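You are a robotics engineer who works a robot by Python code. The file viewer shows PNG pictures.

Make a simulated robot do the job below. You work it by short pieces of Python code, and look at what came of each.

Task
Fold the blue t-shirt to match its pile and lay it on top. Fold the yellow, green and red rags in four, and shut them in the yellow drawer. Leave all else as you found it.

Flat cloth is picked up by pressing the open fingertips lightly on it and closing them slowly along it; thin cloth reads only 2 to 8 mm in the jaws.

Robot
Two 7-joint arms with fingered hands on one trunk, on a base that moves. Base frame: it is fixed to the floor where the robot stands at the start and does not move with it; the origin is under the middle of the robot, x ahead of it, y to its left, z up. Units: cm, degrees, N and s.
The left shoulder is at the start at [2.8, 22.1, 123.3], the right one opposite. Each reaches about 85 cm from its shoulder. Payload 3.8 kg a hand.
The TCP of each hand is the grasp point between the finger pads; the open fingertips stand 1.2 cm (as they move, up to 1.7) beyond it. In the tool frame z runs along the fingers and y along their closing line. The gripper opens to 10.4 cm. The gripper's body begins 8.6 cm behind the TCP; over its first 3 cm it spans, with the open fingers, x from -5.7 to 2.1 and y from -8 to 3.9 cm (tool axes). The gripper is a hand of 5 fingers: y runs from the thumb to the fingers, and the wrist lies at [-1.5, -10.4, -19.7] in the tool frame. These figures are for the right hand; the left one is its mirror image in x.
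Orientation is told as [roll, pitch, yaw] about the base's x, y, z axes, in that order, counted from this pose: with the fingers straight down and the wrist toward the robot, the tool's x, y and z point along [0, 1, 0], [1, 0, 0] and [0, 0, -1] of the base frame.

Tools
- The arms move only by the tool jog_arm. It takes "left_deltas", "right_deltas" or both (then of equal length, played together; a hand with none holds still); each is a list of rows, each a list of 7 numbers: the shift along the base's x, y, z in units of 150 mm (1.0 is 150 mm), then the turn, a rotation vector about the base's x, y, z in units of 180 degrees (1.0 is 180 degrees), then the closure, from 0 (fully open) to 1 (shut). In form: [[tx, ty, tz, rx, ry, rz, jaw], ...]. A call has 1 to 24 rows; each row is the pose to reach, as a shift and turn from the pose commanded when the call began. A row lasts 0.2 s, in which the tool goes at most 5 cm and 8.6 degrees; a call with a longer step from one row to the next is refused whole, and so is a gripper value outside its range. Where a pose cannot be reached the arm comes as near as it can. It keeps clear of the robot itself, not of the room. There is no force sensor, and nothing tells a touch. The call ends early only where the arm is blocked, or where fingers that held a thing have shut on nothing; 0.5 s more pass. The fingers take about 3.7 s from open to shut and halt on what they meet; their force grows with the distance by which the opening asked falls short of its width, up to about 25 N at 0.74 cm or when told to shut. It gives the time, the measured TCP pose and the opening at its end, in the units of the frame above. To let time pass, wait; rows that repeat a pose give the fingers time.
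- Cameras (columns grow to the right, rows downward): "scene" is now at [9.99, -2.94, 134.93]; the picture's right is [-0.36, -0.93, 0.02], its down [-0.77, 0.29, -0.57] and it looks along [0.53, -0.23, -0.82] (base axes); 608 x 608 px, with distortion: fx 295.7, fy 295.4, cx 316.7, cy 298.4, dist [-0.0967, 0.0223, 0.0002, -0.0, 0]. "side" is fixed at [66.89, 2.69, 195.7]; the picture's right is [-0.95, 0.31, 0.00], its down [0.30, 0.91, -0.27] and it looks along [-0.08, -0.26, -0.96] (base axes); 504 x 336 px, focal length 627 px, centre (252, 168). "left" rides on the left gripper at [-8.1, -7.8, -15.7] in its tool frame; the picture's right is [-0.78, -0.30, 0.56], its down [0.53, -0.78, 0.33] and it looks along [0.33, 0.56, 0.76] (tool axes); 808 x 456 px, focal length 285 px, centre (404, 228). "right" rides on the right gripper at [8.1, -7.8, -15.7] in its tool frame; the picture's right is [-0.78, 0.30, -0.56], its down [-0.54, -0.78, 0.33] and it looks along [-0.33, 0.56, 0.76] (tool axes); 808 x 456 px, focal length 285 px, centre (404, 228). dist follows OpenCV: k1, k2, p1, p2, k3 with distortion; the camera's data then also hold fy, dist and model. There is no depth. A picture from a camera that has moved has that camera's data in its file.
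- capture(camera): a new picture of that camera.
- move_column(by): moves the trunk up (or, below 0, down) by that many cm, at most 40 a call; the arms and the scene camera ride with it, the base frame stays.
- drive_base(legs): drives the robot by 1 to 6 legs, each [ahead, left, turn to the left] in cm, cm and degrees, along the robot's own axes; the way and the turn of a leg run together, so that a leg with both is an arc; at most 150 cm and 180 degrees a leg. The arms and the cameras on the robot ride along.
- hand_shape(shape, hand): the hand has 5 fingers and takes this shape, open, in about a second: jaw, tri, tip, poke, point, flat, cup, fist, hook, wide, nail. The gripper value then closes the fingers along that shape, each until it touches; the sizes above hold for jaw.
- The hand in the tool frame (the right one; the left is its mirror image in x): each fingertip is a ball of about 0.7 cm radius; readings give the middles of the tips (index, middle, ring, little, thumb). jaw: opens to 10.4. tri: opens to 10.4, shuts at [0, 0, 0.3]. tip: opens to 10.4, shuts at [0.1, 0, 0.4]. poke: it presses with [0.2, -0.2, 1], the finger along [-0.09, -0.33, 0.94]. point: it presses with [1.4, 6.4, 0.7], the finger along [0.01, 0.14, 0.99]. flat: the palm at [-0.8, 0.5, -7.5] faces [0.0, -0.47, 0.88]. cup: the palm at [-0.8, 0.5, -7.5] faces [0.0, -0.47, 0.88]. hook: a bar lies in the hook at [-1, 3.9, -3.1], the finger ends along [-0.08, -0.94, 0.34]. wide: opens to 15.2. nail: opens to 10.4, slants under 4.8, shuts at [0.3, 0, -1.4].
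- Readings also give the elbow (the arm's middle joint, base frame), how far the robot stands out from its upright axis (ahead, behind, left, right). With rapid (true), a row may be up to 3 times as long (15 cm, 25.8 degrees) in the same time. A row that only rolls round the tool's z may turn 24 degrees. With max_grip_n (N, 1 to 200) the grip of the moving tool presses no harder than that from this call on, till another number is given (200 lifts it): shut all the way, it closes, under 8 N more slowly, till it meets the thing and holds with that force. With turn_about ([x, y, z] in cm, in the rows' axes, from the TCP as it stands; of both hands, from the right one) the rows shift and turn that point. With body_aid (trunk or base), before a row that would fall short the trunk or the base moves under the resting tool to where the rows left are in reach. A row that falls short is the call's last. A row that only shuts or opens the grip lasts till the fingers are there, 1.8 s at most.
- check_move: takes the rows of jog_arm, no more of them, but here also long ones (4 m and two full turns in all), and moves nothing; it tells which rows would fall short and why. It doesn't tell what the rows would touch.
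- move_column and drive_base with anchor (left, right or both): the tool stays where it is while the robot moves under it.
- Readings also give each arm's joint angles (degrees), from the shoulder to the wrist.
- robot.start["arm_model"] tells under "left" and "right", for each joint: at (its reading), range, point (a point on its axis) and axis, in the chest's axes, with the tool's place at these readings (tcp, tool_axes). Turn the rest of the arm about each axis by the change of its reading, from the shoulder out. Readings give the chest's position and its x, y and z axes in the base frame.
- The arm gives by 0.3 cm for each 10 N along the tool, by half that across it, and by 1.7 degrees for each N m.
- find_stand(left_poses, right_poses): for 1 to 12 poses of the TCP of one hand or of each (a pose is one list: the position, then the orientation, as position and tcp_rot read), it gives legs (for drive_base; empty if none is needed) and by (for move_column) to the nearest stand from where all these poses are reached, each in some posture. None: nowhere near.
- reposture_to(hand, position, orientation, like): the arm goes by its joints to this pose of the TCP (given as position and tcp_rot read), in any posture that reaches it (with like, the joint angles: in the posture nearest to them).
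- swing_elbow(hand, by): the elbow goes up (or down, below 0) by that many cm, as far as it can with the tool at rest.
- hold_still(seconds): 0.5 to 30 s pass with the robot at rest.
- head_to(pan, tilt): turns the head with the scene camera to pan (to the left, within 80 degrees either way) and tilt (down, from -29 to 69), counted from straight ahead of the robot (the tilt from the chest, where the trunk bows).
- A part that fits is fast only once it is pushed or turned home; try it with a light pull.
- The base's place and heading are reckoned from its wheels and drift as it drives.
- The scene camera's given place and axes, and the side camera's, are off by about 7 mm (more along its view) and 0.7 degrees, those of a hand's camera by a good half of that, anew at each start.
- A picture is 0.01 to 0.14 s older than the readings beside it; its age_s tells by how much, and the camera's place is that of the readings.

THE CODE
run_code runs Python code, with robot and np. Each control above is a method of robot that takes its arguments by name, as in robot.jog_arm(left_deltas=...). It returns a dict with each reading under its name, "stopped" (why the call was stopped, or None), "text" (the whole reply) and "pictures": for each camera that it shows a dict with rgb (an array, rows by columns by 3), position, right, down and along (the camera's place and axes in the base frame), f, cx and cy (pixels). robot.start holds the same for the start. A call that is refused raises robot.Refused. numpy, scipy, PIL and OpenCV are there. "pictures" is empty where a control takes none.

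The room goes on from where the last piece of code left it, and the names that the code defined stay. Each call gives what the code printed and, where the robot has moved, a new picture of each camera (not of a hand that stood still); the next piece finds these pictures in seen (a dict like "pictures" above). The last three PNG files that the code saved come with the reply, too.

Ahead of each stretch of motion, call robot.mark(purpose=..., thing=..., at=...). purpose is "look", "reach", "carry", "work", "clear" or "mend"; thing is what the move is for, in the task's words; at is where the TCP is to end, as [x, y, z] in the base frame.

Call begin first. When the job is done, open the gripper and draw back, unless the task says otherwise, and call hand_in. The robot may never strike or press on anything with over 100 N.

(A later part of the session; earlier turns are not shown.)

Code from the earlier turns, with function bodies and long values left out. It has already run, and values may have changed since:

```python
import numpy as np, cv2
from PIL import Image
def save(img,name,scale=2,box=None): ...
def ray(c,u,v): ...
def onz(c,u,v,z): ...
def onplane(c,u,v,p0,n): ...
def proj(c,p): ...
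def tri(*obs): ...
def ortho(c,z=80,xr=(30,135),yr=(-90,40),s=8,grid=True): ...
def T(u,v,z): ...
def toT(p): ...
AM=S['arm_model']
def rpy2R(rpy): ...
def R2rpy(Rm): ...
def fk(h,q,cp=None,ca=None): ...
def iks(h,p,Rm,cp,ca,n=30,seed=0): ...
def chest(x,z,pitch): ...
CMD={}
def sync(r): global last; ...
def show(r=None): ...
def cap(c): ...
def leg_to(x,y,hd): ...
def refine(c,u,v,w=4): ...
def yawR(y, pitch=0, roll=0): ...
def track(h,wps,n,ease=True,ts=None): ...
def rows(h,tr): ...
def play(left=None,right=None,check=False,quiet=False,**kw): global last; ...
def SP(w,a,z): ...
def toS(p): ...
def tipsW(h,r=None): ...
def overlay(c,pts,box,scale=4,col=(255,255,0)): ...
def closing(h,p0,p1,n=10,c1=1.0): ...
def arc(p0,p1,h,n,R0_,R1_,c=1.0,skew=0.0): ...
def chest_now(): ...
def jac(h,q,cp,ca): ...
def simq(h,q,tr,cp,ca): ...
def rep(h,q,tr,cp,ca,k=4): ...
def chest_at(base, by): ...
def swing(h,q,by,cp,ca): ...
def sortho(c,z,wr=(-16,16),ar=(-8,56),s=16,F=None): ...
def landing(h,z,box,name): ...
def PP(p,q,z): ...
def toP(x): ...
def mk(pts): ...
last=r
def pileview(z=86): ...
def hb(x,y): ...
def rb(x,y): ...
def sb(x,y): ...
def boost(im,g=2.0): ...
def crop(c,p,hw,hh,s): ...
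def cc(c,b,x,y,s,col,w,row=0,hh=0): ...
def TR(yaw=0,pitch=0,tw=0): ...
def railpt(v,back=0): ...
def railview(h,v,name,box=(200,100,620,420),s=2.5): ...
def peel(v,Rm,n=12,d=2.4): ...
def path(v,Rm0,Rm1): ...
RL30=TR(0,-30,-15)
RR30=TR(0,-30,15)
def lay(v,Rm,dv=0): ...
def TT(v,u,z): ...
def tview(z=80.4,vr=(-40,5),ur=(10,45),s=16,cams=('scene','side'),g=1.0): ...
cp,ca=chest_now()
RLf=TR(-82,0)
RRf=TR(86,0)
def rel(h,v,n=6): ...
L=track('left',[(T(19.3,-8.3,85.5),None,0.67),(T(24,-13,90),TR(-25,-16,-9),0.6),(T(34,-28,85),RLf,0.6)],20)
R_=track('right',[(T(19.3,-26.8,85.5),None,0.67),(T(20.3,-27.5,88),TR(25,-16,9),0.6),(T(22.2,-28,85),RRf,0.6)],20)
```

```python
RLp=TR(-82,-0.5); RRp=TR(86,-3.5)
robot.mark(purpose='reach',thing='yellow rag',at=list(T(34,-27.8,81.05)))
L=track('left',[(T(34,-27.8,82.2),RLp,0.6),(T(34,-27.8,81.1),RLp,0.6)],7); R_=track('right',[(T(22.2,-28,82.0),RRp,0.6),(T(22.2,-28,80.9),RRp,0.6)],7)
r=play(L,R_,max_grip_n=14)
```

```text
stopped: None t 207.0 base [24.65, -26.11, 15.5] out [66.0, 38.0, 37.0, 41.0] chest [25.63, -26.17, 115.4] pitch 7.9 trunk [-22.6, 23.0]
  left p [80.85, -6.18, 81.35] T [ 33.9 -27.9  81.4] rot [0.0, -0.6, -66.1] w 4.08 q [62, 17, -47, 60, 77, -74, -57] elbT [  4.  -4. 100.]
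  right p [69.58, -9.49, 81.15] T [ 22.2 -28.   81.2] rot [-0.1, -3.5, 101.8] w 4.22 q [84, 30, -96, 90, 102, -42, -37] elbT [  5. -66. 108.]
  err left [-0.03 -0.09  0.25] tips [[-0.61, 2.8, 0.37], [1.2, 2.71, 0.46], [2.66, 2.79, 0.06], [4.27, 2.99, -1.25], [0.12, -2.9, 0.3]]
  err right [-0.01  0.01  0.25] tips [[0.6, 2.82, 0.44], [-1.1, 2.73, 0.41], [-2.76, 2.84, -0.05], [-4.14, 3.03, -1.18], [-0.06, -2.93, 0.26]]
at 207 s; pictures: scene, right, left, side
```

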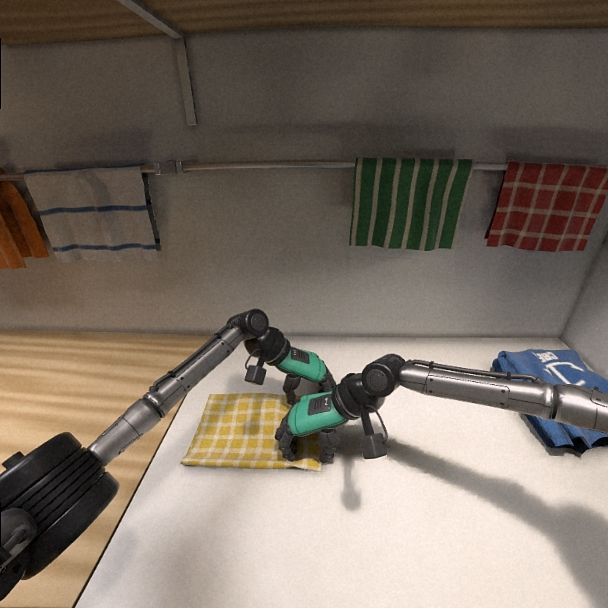

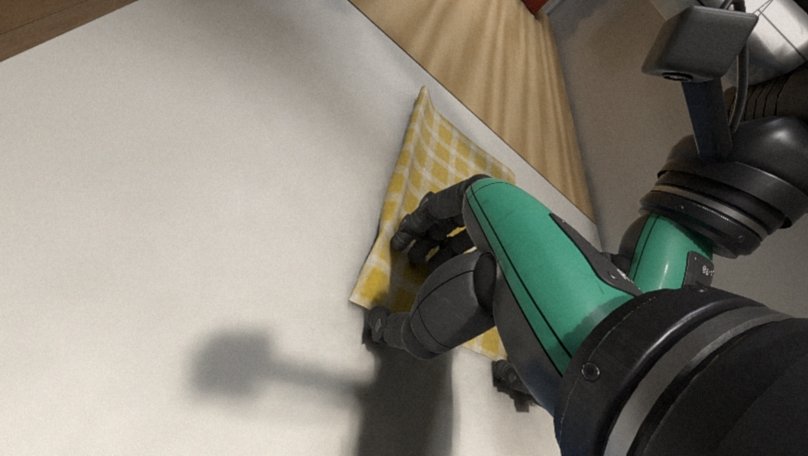

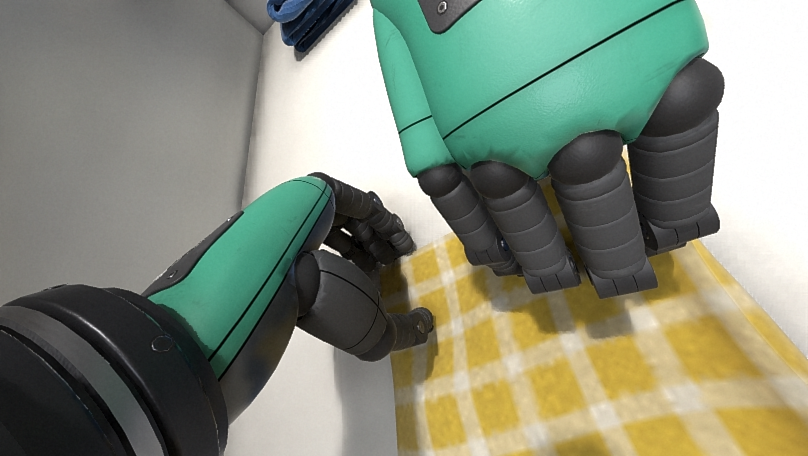

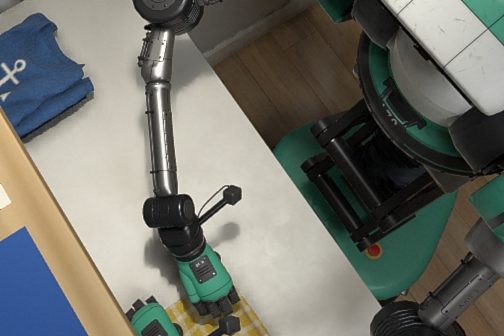

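```python
robot.mark(purpose='work',thing='yellow rag',at=list(T(34,-26,81.1)))
L=closing('left',T(34,-27.8,81.1),T(34,-26.0,81.1),11); R_=closing('right',T(22.2,-28,80.9),T(22.2,-26.2,80.9),11)
r=play(L,R_,max_grip_n=14)
L=track('left',[(T(34,-25.3,84.3),None,1.0)],4,ease=False); R_=track('right',[(T(22.2,-25.5,84.1),None,1.0)],4,ease=False)
r=play(L,R_)
Image.fromarray(tview()).save('c.png')
```

```text
stopped: None t 210.3 base [24.65, -26.11, 15.5] out [66.0, 38.0, 38.0, 40.0] chest [25.65, -26.17, 115.39] pitch 8.0 trunk [-22.6, 23.0]
  left p [80.38, -4.45, 81.35] T [ 34.  -26.1  81.4] rot [0.0, -0.8, -66.1] w 0.76 q [62, 19, -46, 61, 78, -74, -58] elbT [  4.  -3. 100.]
  right p [69.05, -7.78, 81.05] T [ 22.2 -26.2  81. ] rot [-0.1, -3.5, 101.8] w 0.62 q [84, 27, -96, 88, 101, -41, -36] elbT [  6. -65. 108.]
  err left [-0.01 -0.09  0.25] tips [[-0.53, 1.06, 0.31], [1.19, 0.96, 0.35], [2.66, 0.63, 0.02], [4.31, 0.83, -1.14], [-0.13, -0.39, 0.12]]
  err right [-0.04 -0.01  0.15] tips [[0.59, 1.1, 0.41], [-1.15, 0.79, 0.15], [-2.79, 0.63, 0.05], [-4.38, 0.8, -1.16], [0.06, -0.17, -0.06]]
stopped: None t 211.7 base [24.65, -26.11, 15.5] out [66.0, 38.0, 39.0, 39.0] chest [25.74, -26.11, 115.38] pitch 8.0 trunk [-22.6, 23.0]
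  left p [80.18, -3.67, 84.27] T [ 34.  -25.3  84.3] rot [-0.1, -0.7, -66.2] w 0.62 q [63, 21, -45, 64, 78, -78, -56] elbT [  4.  -2. 101.]
  right p [68.91, -7.13, 84.13] T [ 22.2 -25.5  84.1] rot [-0.1, -3.5, 101.8] w 0.56 q [87, 27, -95, 90, 100, -44, -32] elbT [  6. -65. 109.]
  err left [-0.02  0.02 -0.03] tips [[-0.65, 0.93, 0.41], [1.05, 0.97, 0.3], [2.64, 0.36, 0.13], [4.32, 0.52, -1.2], [-0.13, -0.39, 0.12]]
  err right [ 0.01 -0.04  0.03] tips [[0.59, 1.1, 0.41], [-1.15, 0.79, 0.15], [-2.88, 0.67, 0.02], [-4.38, 0.8, -1.16], [0.16, -0.2, 0.01]]
at 212 s; pictures: scene, right, left, side, c.png
```

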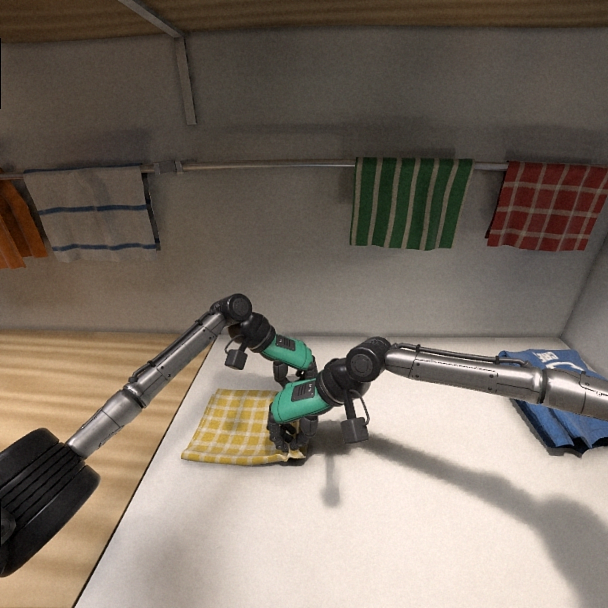

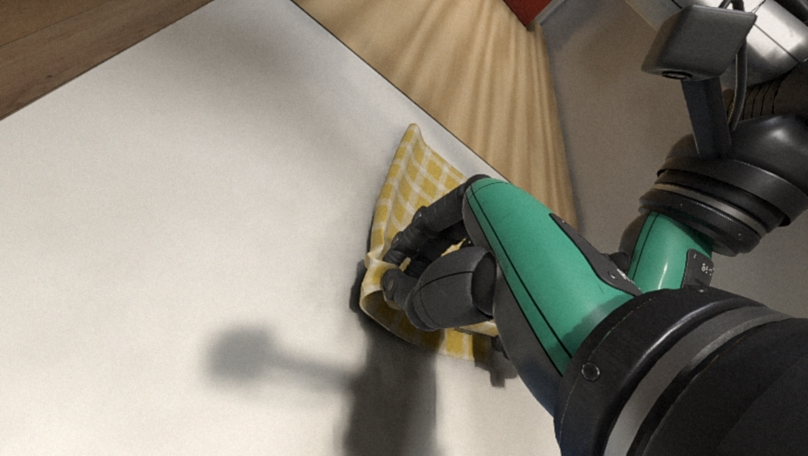

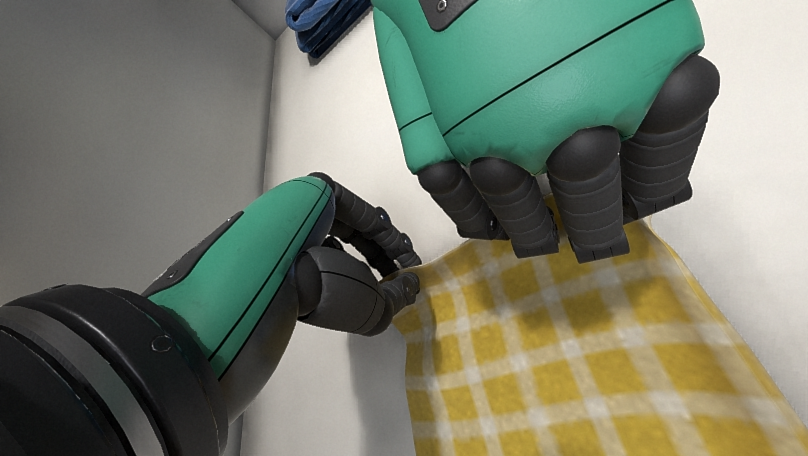

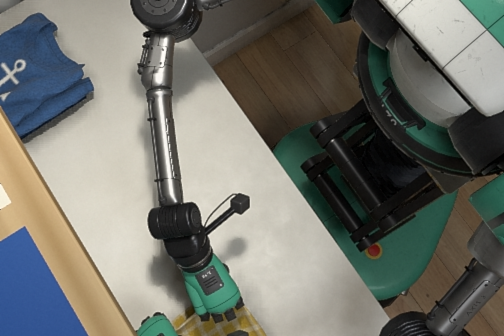

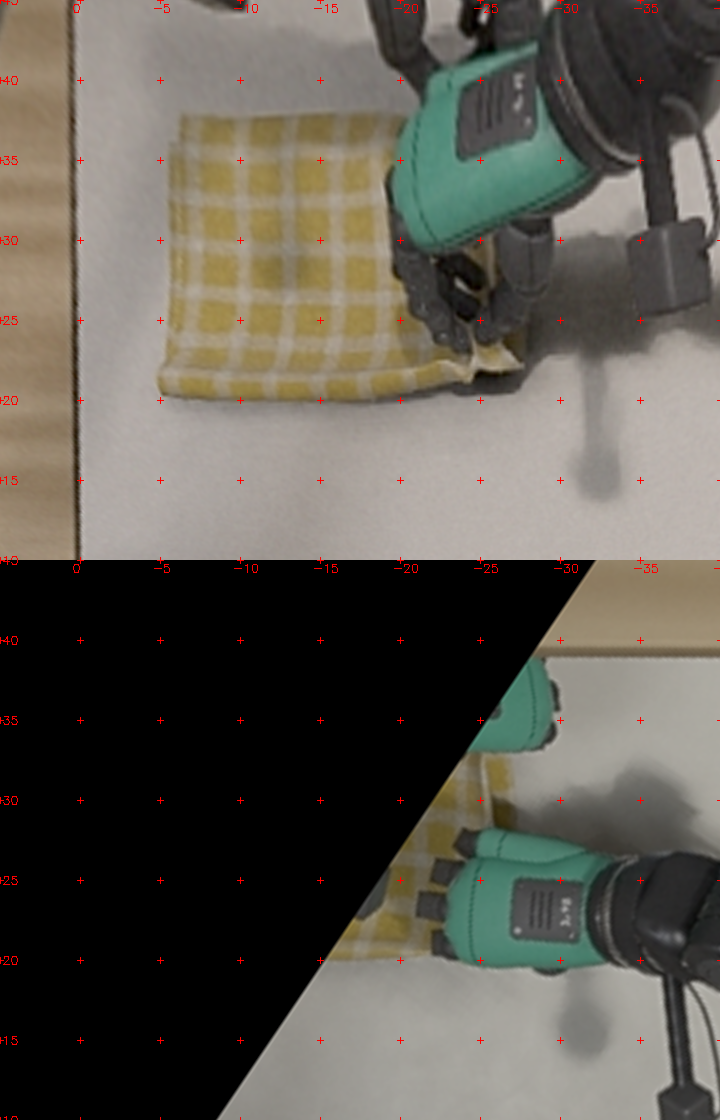

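```python
cr=cap('right'); cl=cap('left'); c=cap('scene'); cs=cap('side')
save(boost(cr['rgb'],1.8),'a.png',6,(330,220,550,400))
save(boost(cl['rgb'],1.5),'b.png',4,(340,170,720,400))
Image.fromarray(np.hstack([cv2.resize(boost(c['rgb'],1.3)[370:480,230:340],None,fx=7,fy=7,interpolation=cv2.INTER_CUBIC),cv2.resize(boost(cs['rgb'],1.3)[226:336,140:250],None,fx=7,fy=7,interpolation=cv2.INTER_CUBIC)])).save('c.png')
```

```text
at 212 s; pictures: a.png, b.png, c.png
```

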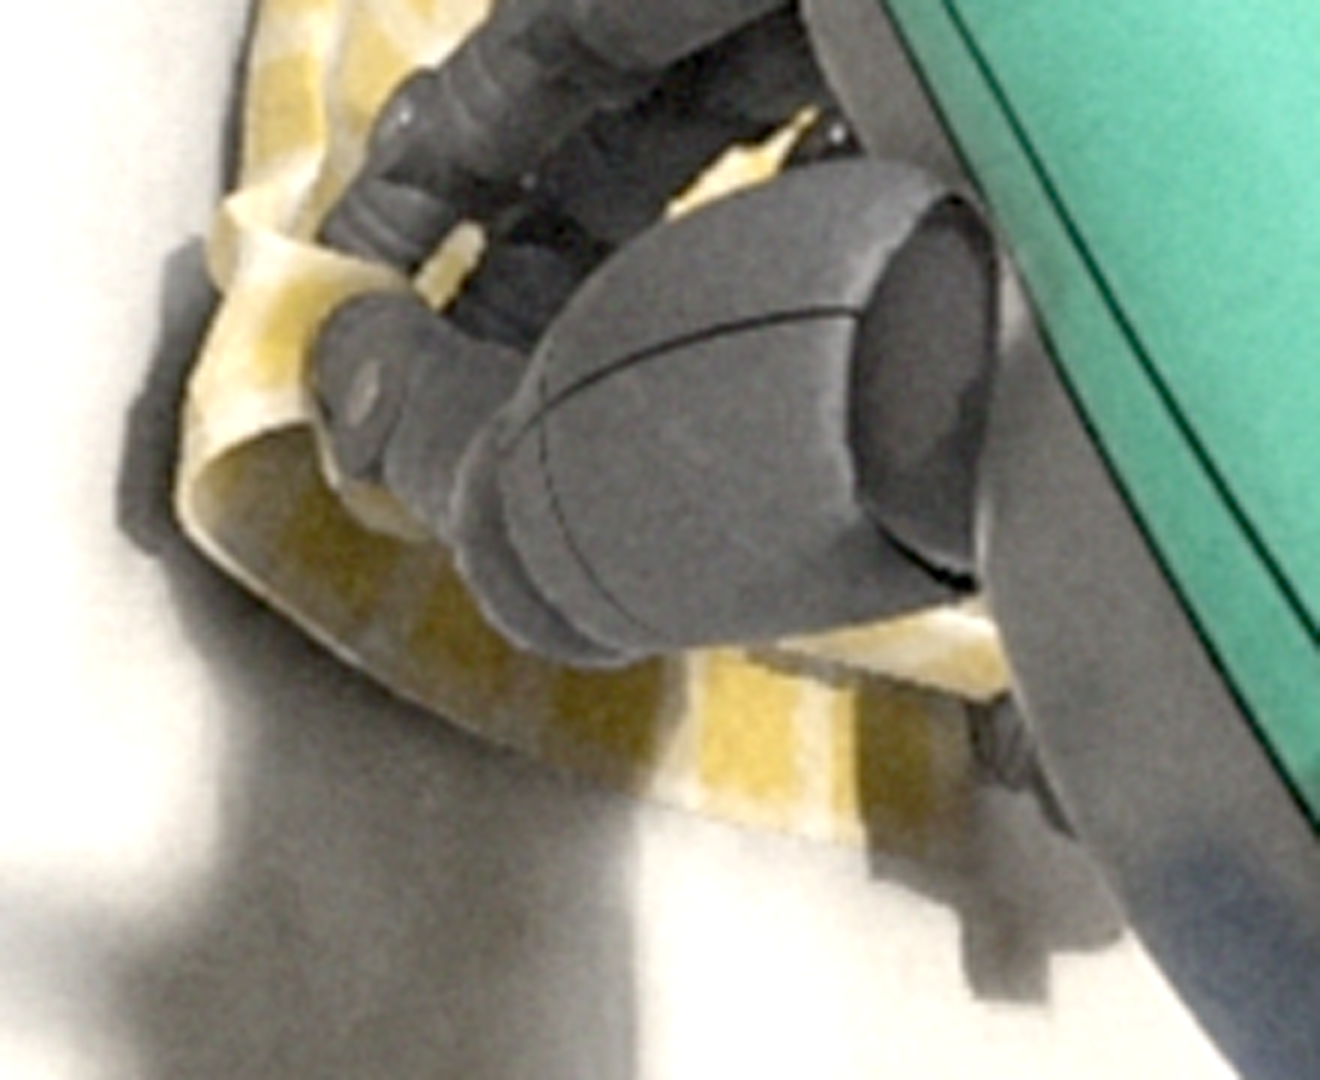

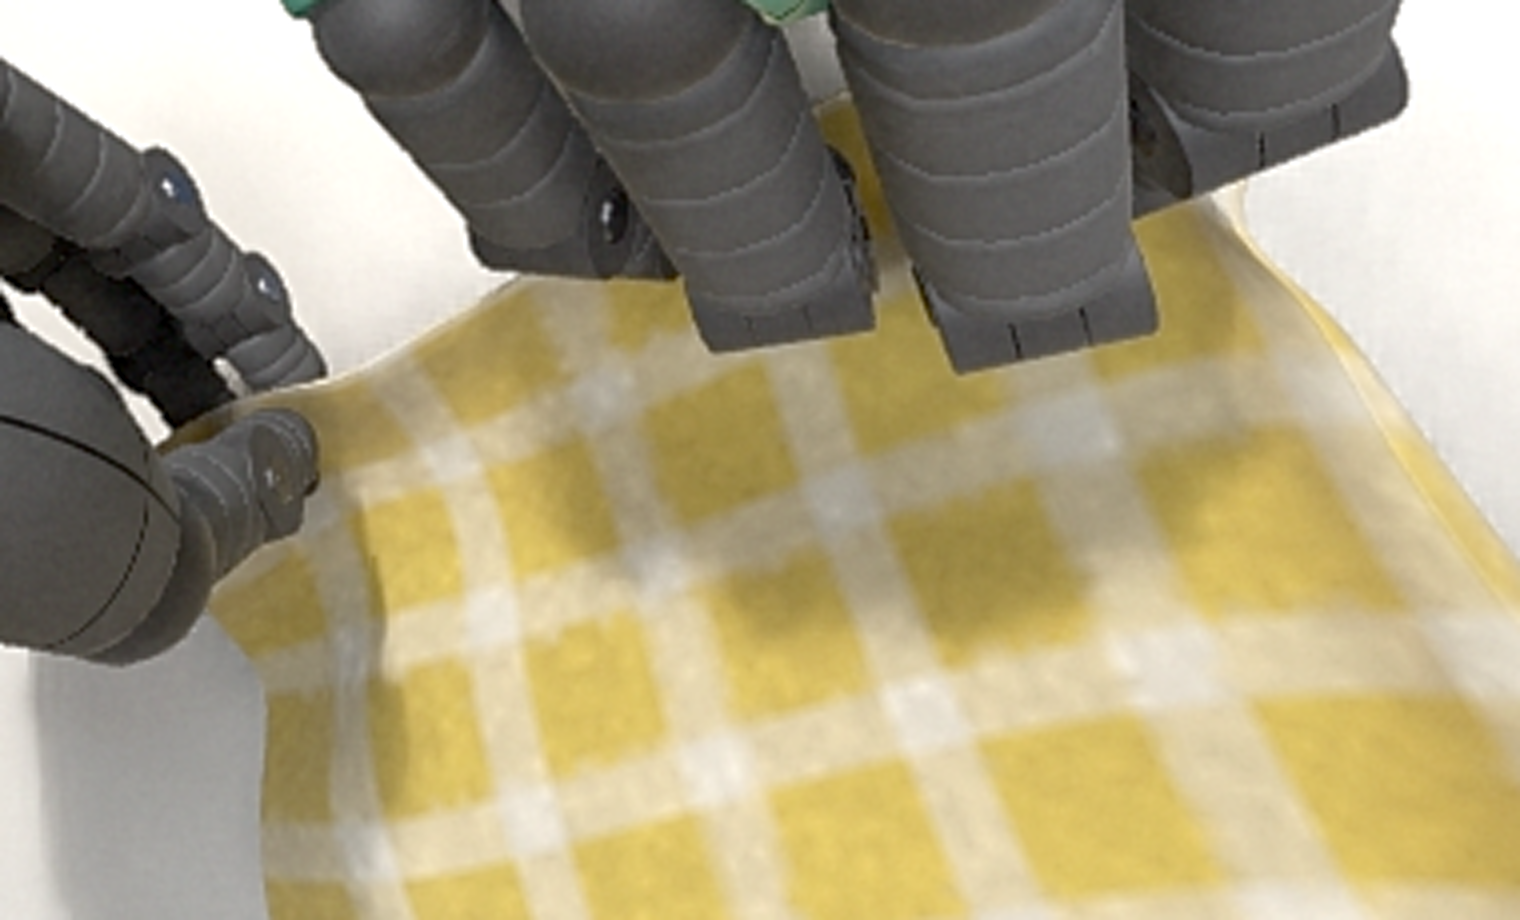

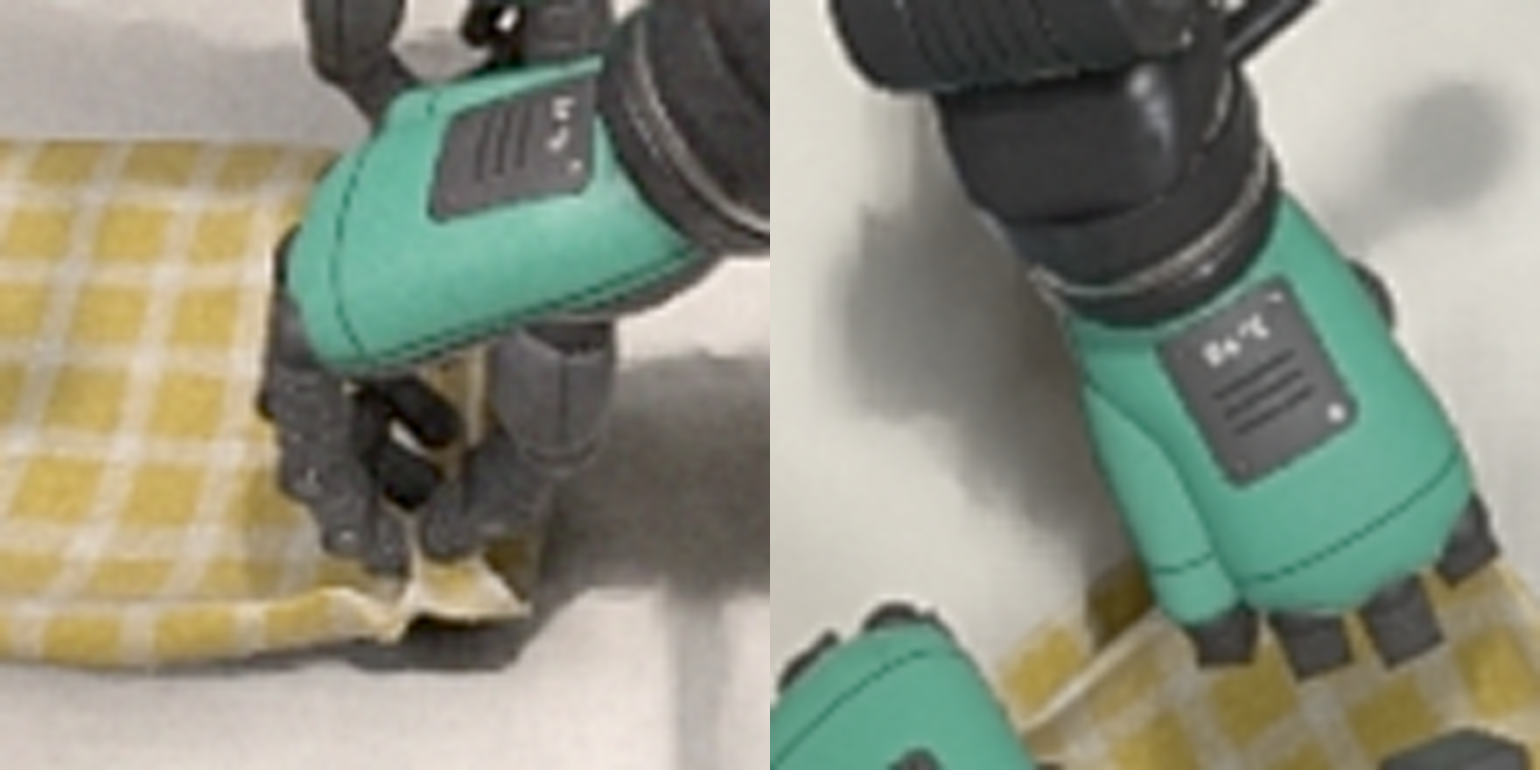

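```python
robot.mark(purpose='mend',thing='yellow rag',at=list(T(33.4,-23.8,82.6)))
L=track('left',[(T(33.5,-23.0,82.2),None,1.0)],4,ease=False)
L+=[(T(33.5,-23.0,82.2)*(1-s)+T(33.4,-23.6,82.8)*s,RLp,1-0.42*s) for s in np.arange(1,9)/8]
r=play(L)
landing('left',80.3,(300,170,600,400),'a.png')
cr=cap('right');save(boost(cr['rgb'],1.6),'b.png',5,(330,220,600,420))
Image.fromarray(tview()).save('c.png')
```

```text
stopped: None t 214.5 base [24.65, -26.11, 15.5] out [66.0, 38.0, 40.0, 39.0] chest [25.74, -26.12, 115.38] pitch 8.0 trunk [-22.6, 23.0]
  left p [79.2, -2.23, 82.74] T [ 33.4 -23.6  82.7] rot [-0.1, -0.7, -66.1] w 4.32 q [61, 23, -44, 65, 79, -77, -58] elbT [  3.  -1. 100.]
  right p [68.89, -7.15, 84.11] T [ 22.2 -25.6  84.1] rot [-0.1, -3.5, 101.8] w 0.56 q [87, 27, -95, 90, 100, -44, -32] elbT [  6. -65. 109.]
  err left [ 0.04 -0.02 -0.06] tips [[-0.58, 2.98, 0.36], [1.11, 2.85, 0.32], [2.67, 2.94, 0.12], [4.21, 3.03, -1.17], [-0.02, -2.98, 0.33]]
at 215 s; pictures: scene, left, side, a.png, b.png, c.png
```

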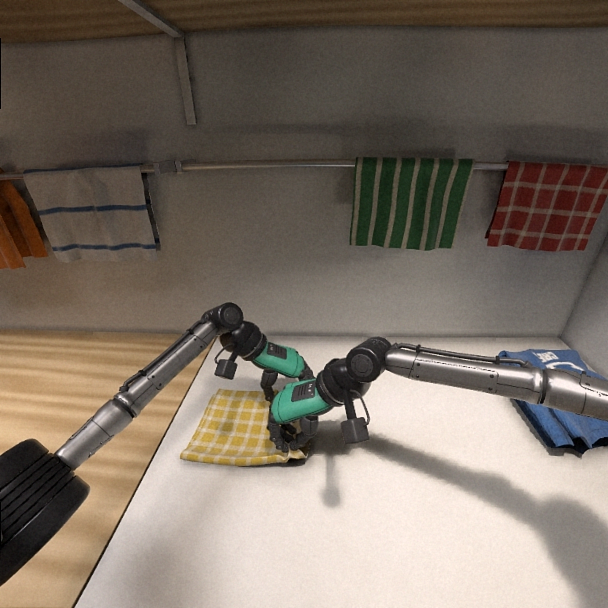

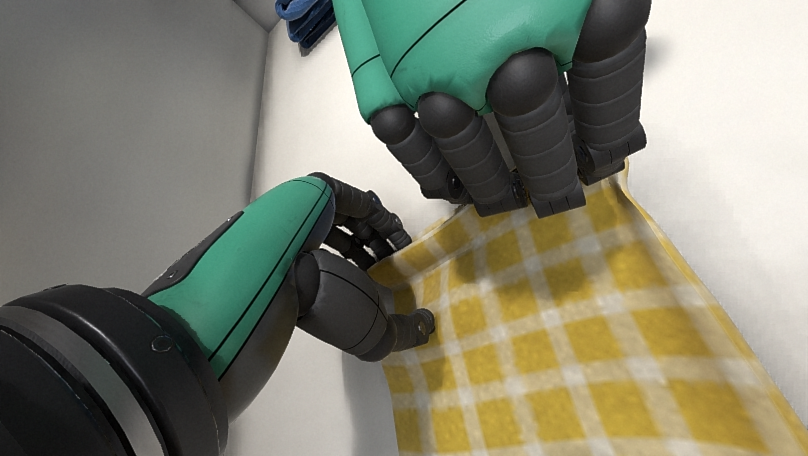

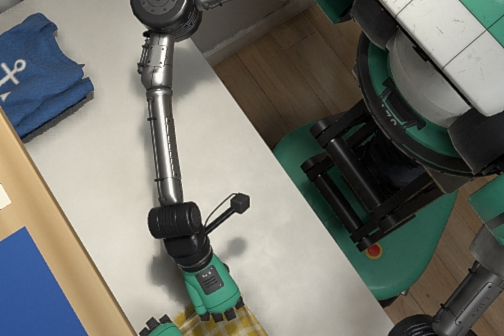

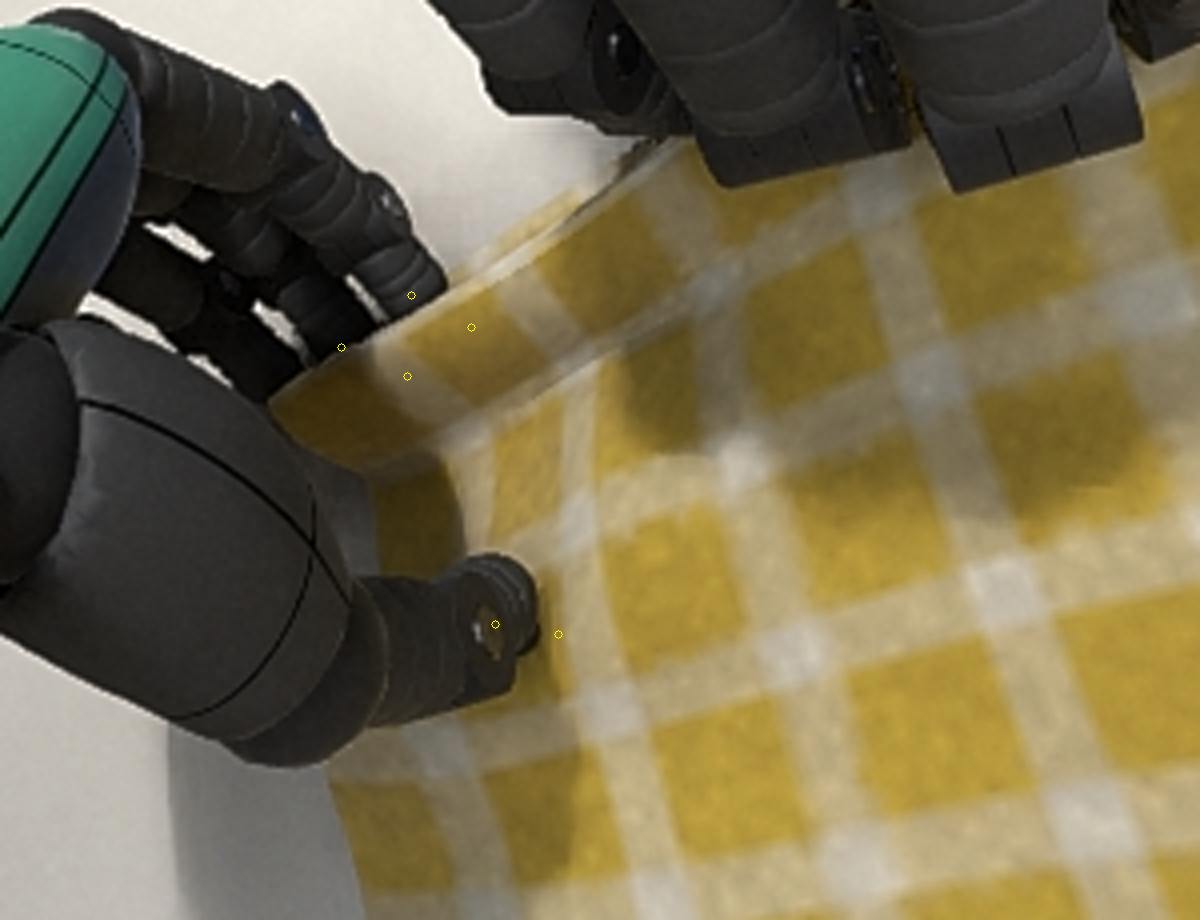

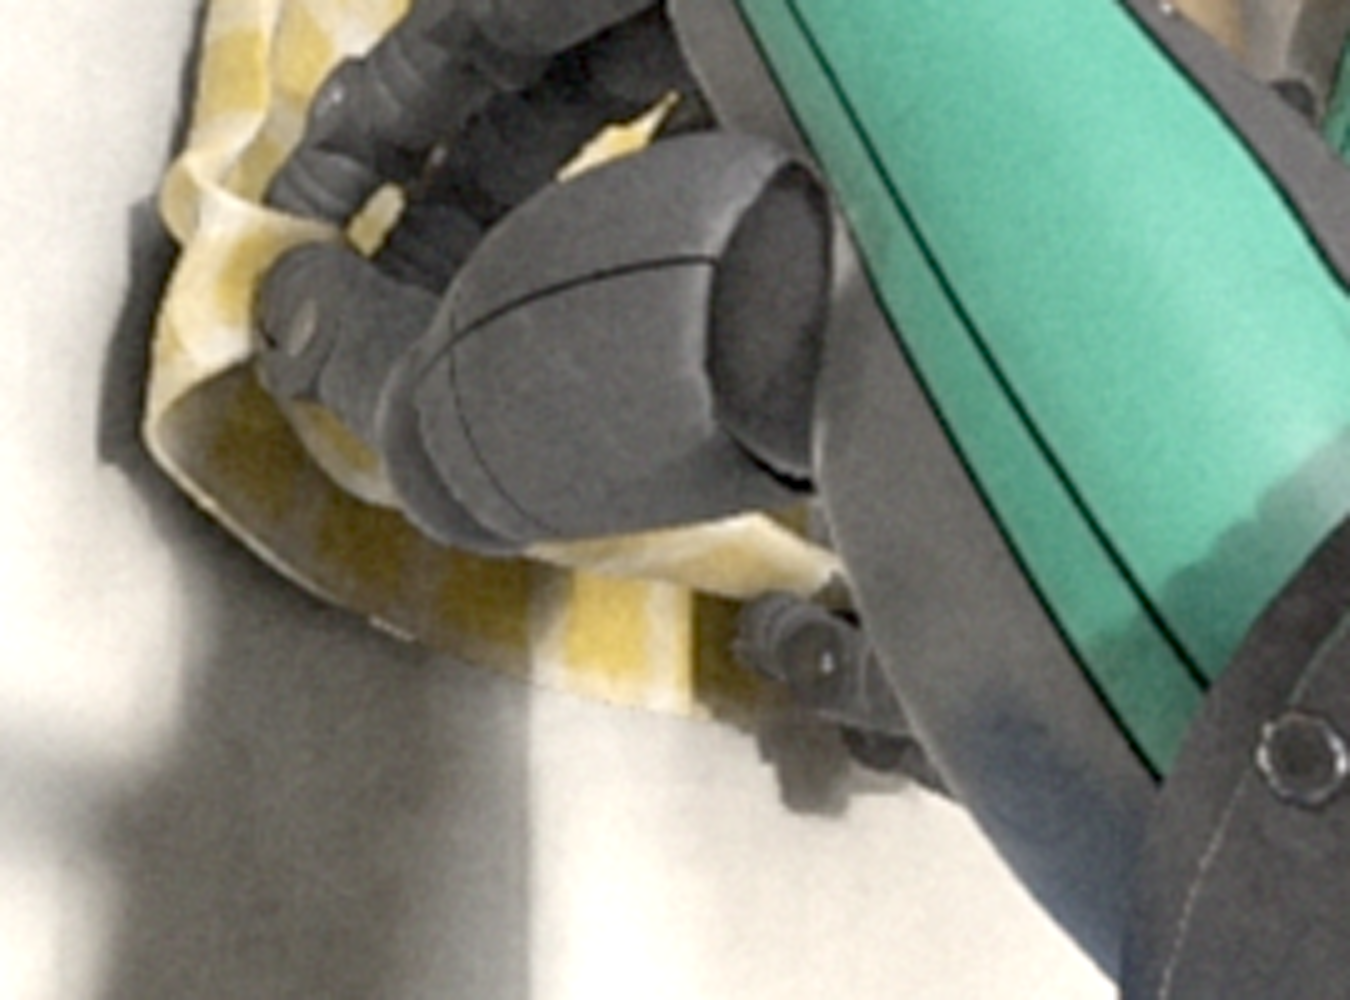

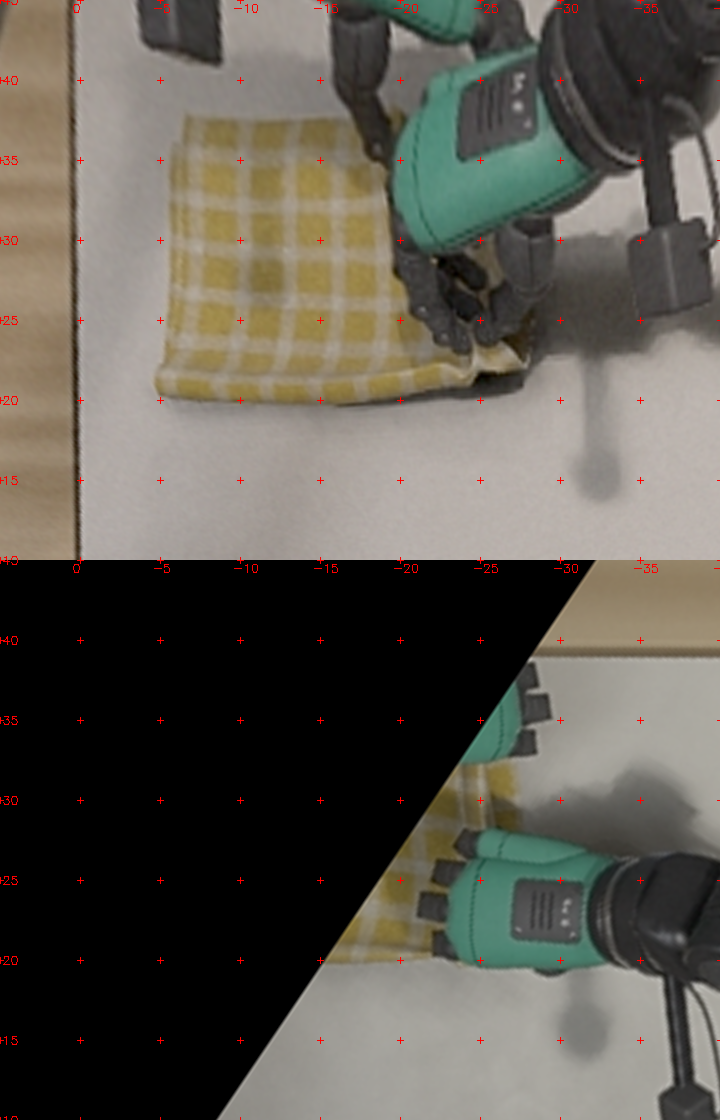

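```python
robot.mark(purpose='mend',thing='yellow rag',at=list(T(33.2,-22.4,81.1)))
RLq=TR(-82,0.5)
L=track('left',[(T(33.2,-24.1,82.0),RLq,0.62),(T(33.2,-24.1,81.15),RLq,0.62)],5)
r=play(L)
cr=cap('right');save(boost(cr['rgb'],1.6),'a.png',5,(330,220,600,420))
```

```text
stopped: None t 216.0 base [24.65, -26.11, 15.5] out [65.0, 38.0, 39.0, 39.0] chest [25.7, -26.13, 115.39] pitch 8.0 trunk [-22.6, 23.0]
  left p [79.11, -2.81, 81.33] T [ 33.2 -24.2  81.3] rot [0.1, 0.3, -66.1] w 2.84 q [60, 22, -45, 65, 77, -76, -58] elbT [ 3. -1. 99.]
  right p [68.87, -7.16, 84.14] T [ 22.1 -25.6  84.1] rot [-0.1, -3.5, 101.8] w 0.56 q [87, 27, -95, 90, 100, -44, -32] elbT [  6. -65. 109.]
  err left [ 0.   -0.06  0.18] tips [[-0.64, 2.11, 0.43], [1.07, 2.07, 0.48], [2.7, 1.72, -0.01], [4.34, 1.87, -1.22], [0.04, -1.92, 0.25]]
at 216 s; pictures: scene, left, side, a.png
```

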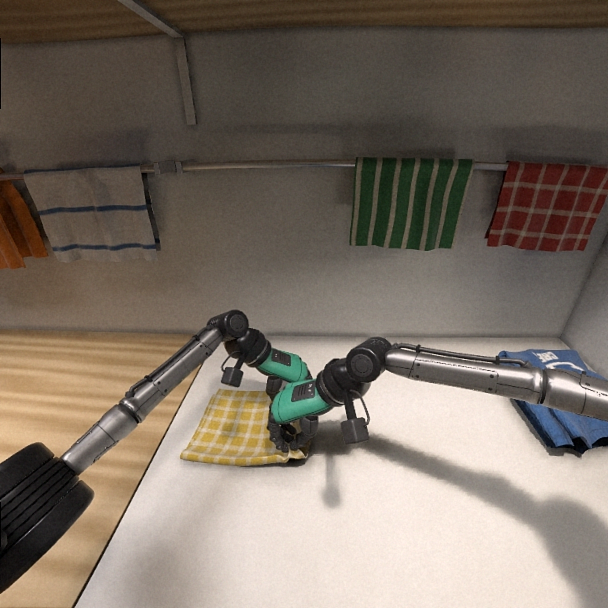

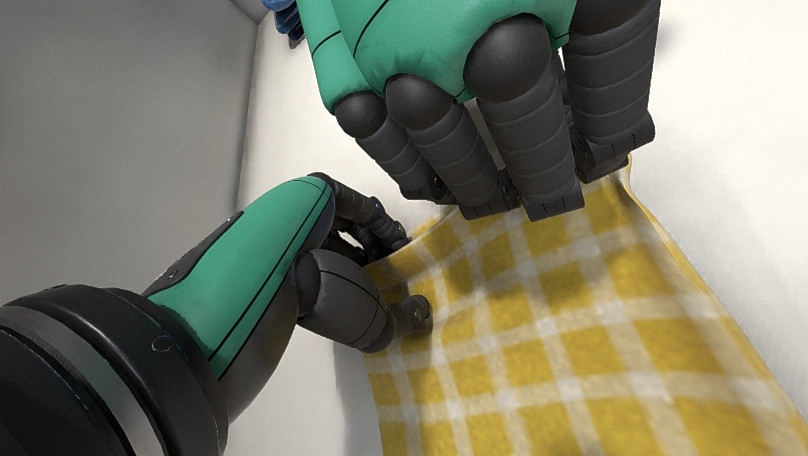

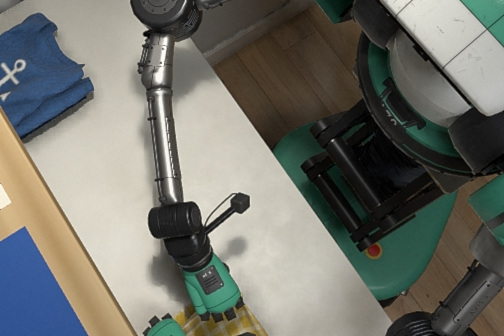

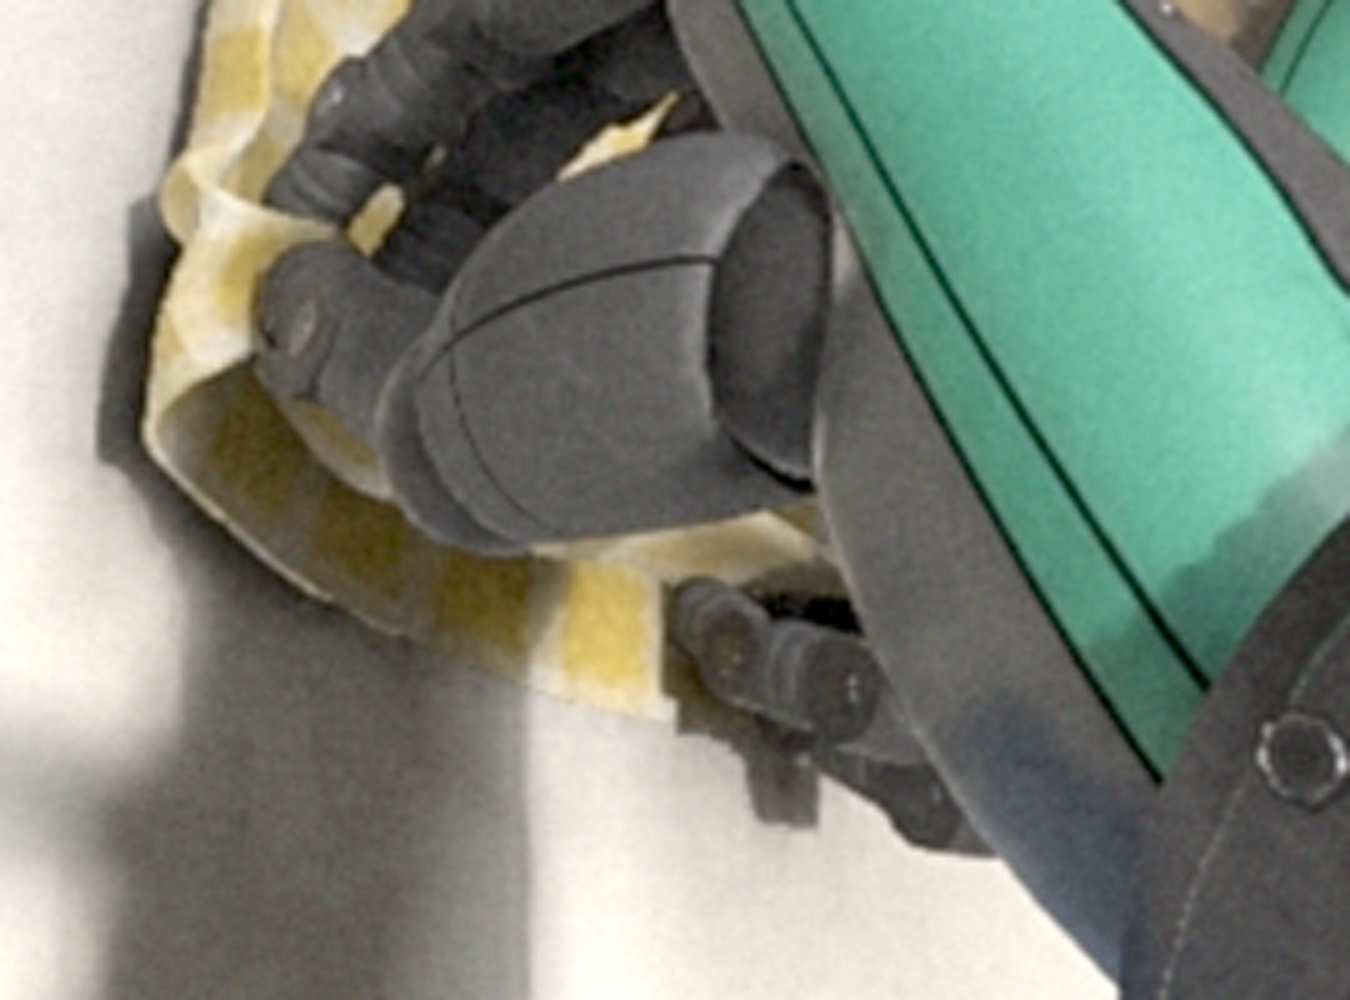

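```python
L=closing('left',T(33.2,-24.1,81.08),T(33.2,-22.9,81.08),9)
L+=[(T(33.2,-22.9,81.08)*(1-s)+T(33.4,-22.4,84.3)*s,RLq,1.0) for s in np.arange(1,5)/4]
r=play(L,max_grip_n=14)
cr=cap('right');save(boost(cr['rgb'],1.6),'a.png',5,(330,200,600,400))
Image.fromarray(tview()).save('c.png')
```

```text
stopped: None t 219.7 base [24.65, -26.11, 15.5] out [66.0, 38.0, 41.0, 39.0] chest [25.71, -26.13, 115.46] pitch 8.0 trunk [-22.6, 23.0]
  left p [78.85, -1.0, 84.3] T [ 33.4 -22.3  84.3] rot [0.0, 0.5, -66.1] w 0.84 q [62, 25, -45, 67, 80, -78, -56] elbT [  3.   0. 101.]
  right p [68.94, -7.1, 84.14] T [ 22.2 -25.5  84.1] rot [-0.1, -3.6, 101.8] w 0.56 q [88, 27, -96, 90, 102, -43, -33] elbT [  6. -65. 110.]
  err left [0.01 0.06 0.  ] tips [[-0.71, 1.09, 0.3], [1.13, 0.92, 0.28], [2.75, 0.59, 0.03], [4.18, 0.71, -1.21], [-0.18, -0.22, -0.04]]
at 220 s; pictures: scene, left, side, a.png, c.png
```

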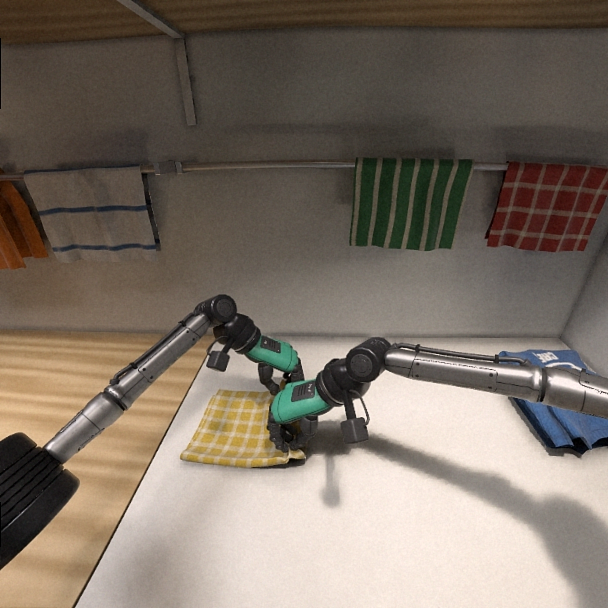

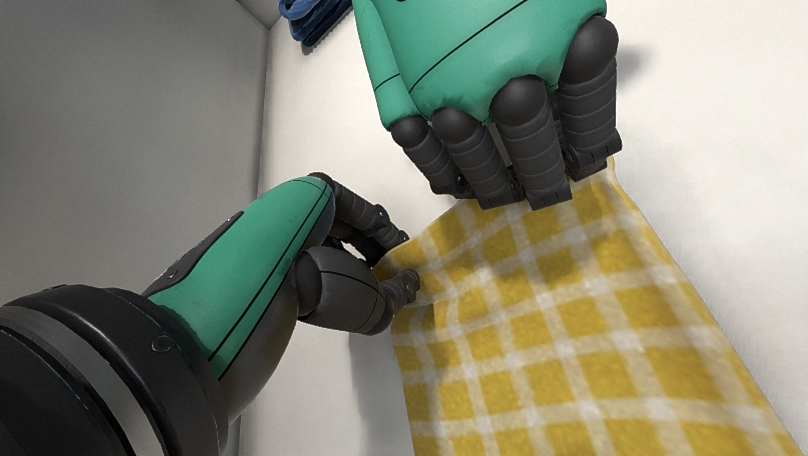

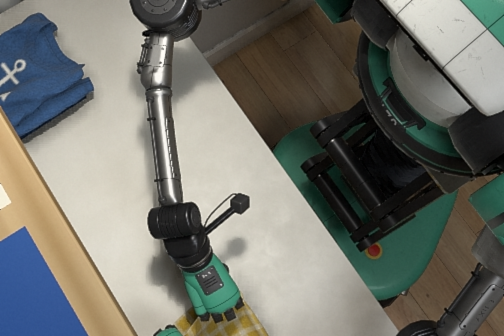

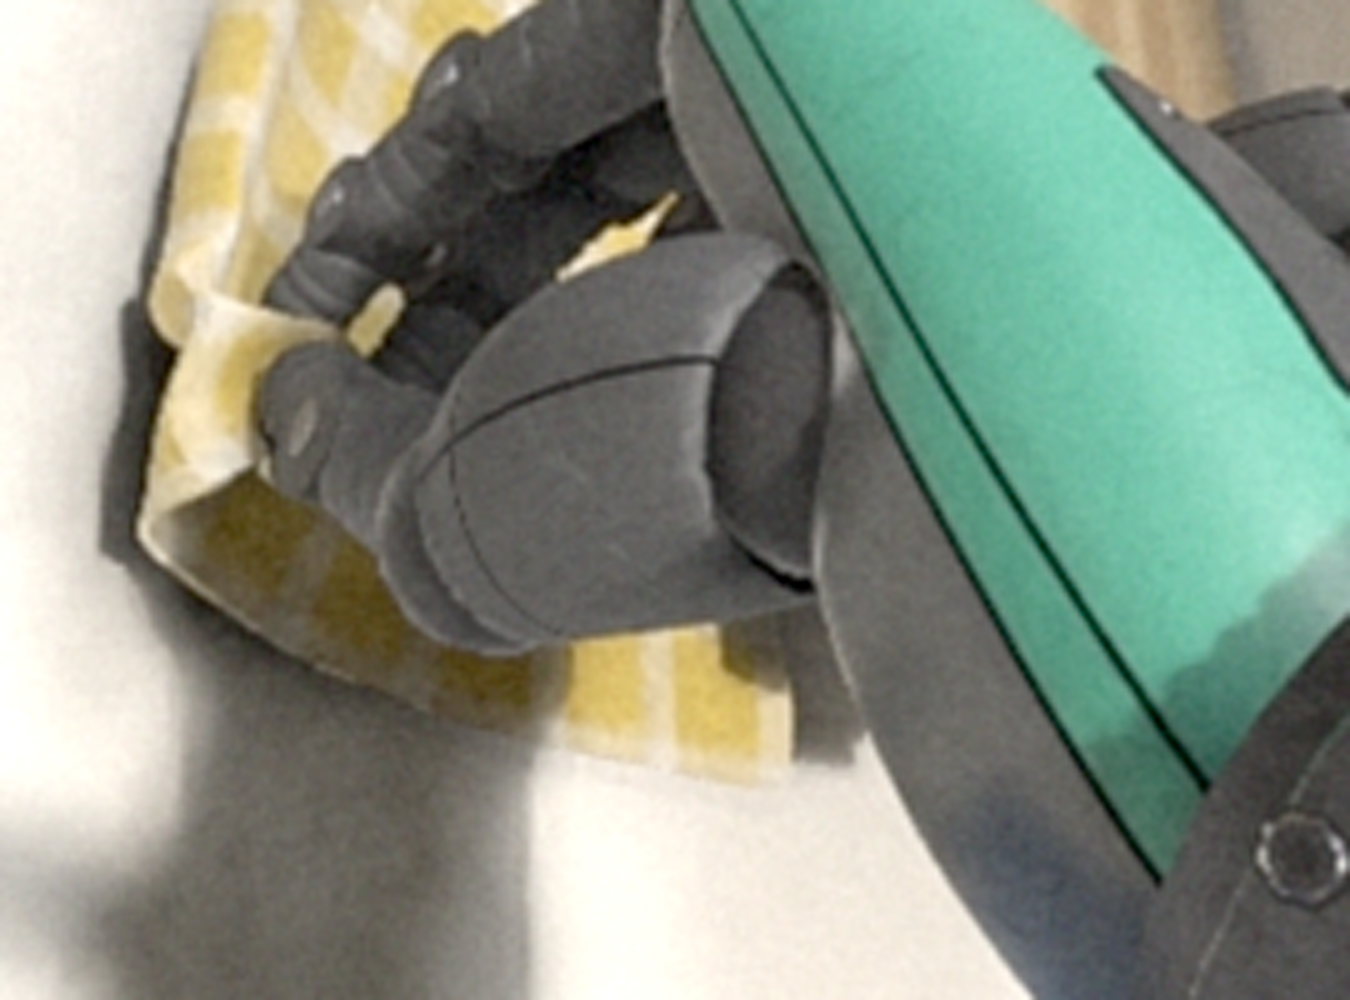

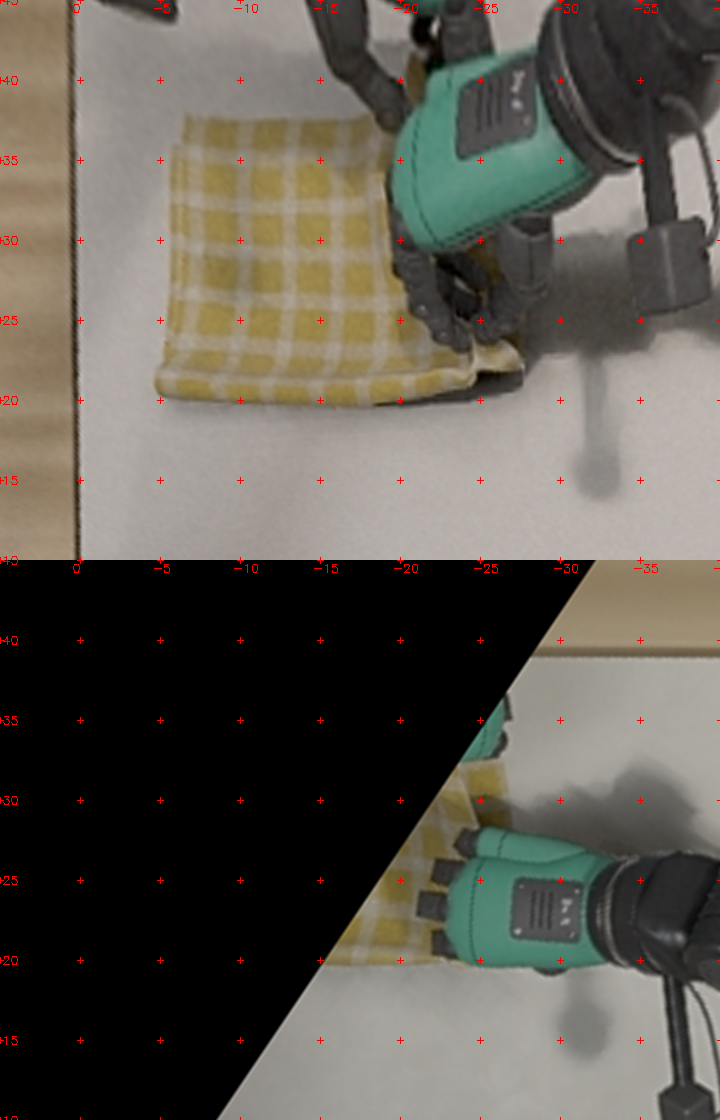

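```python
cr=cap('right'); cs=cap('side'); cl=cap('left'); c=cap('scene')
def bo(c,g): d=dict(c); d['rgb']=boost(c['rgb'],g); return d
A=sortho(bo(cr,1.6),80.15,(15,42),(-35,-15),30,T); B=sortho(bo(cs,1.3),80.15,(15,42),(-35,-15),30,T)
Image.fromarray(np.hstack([A,B])).save('a.png')
A=sortho(bo(cl,1.3),80.4,(15,42),(-32,-2),30,T); B=sortho(bo(c,1.3),80.4,(15,42),(-32,-2),30,T)
Image.fromarray(np.hstack([A,B])).save('b.png')
```

```text
at 220 s; pictures: a.png, b.png
```

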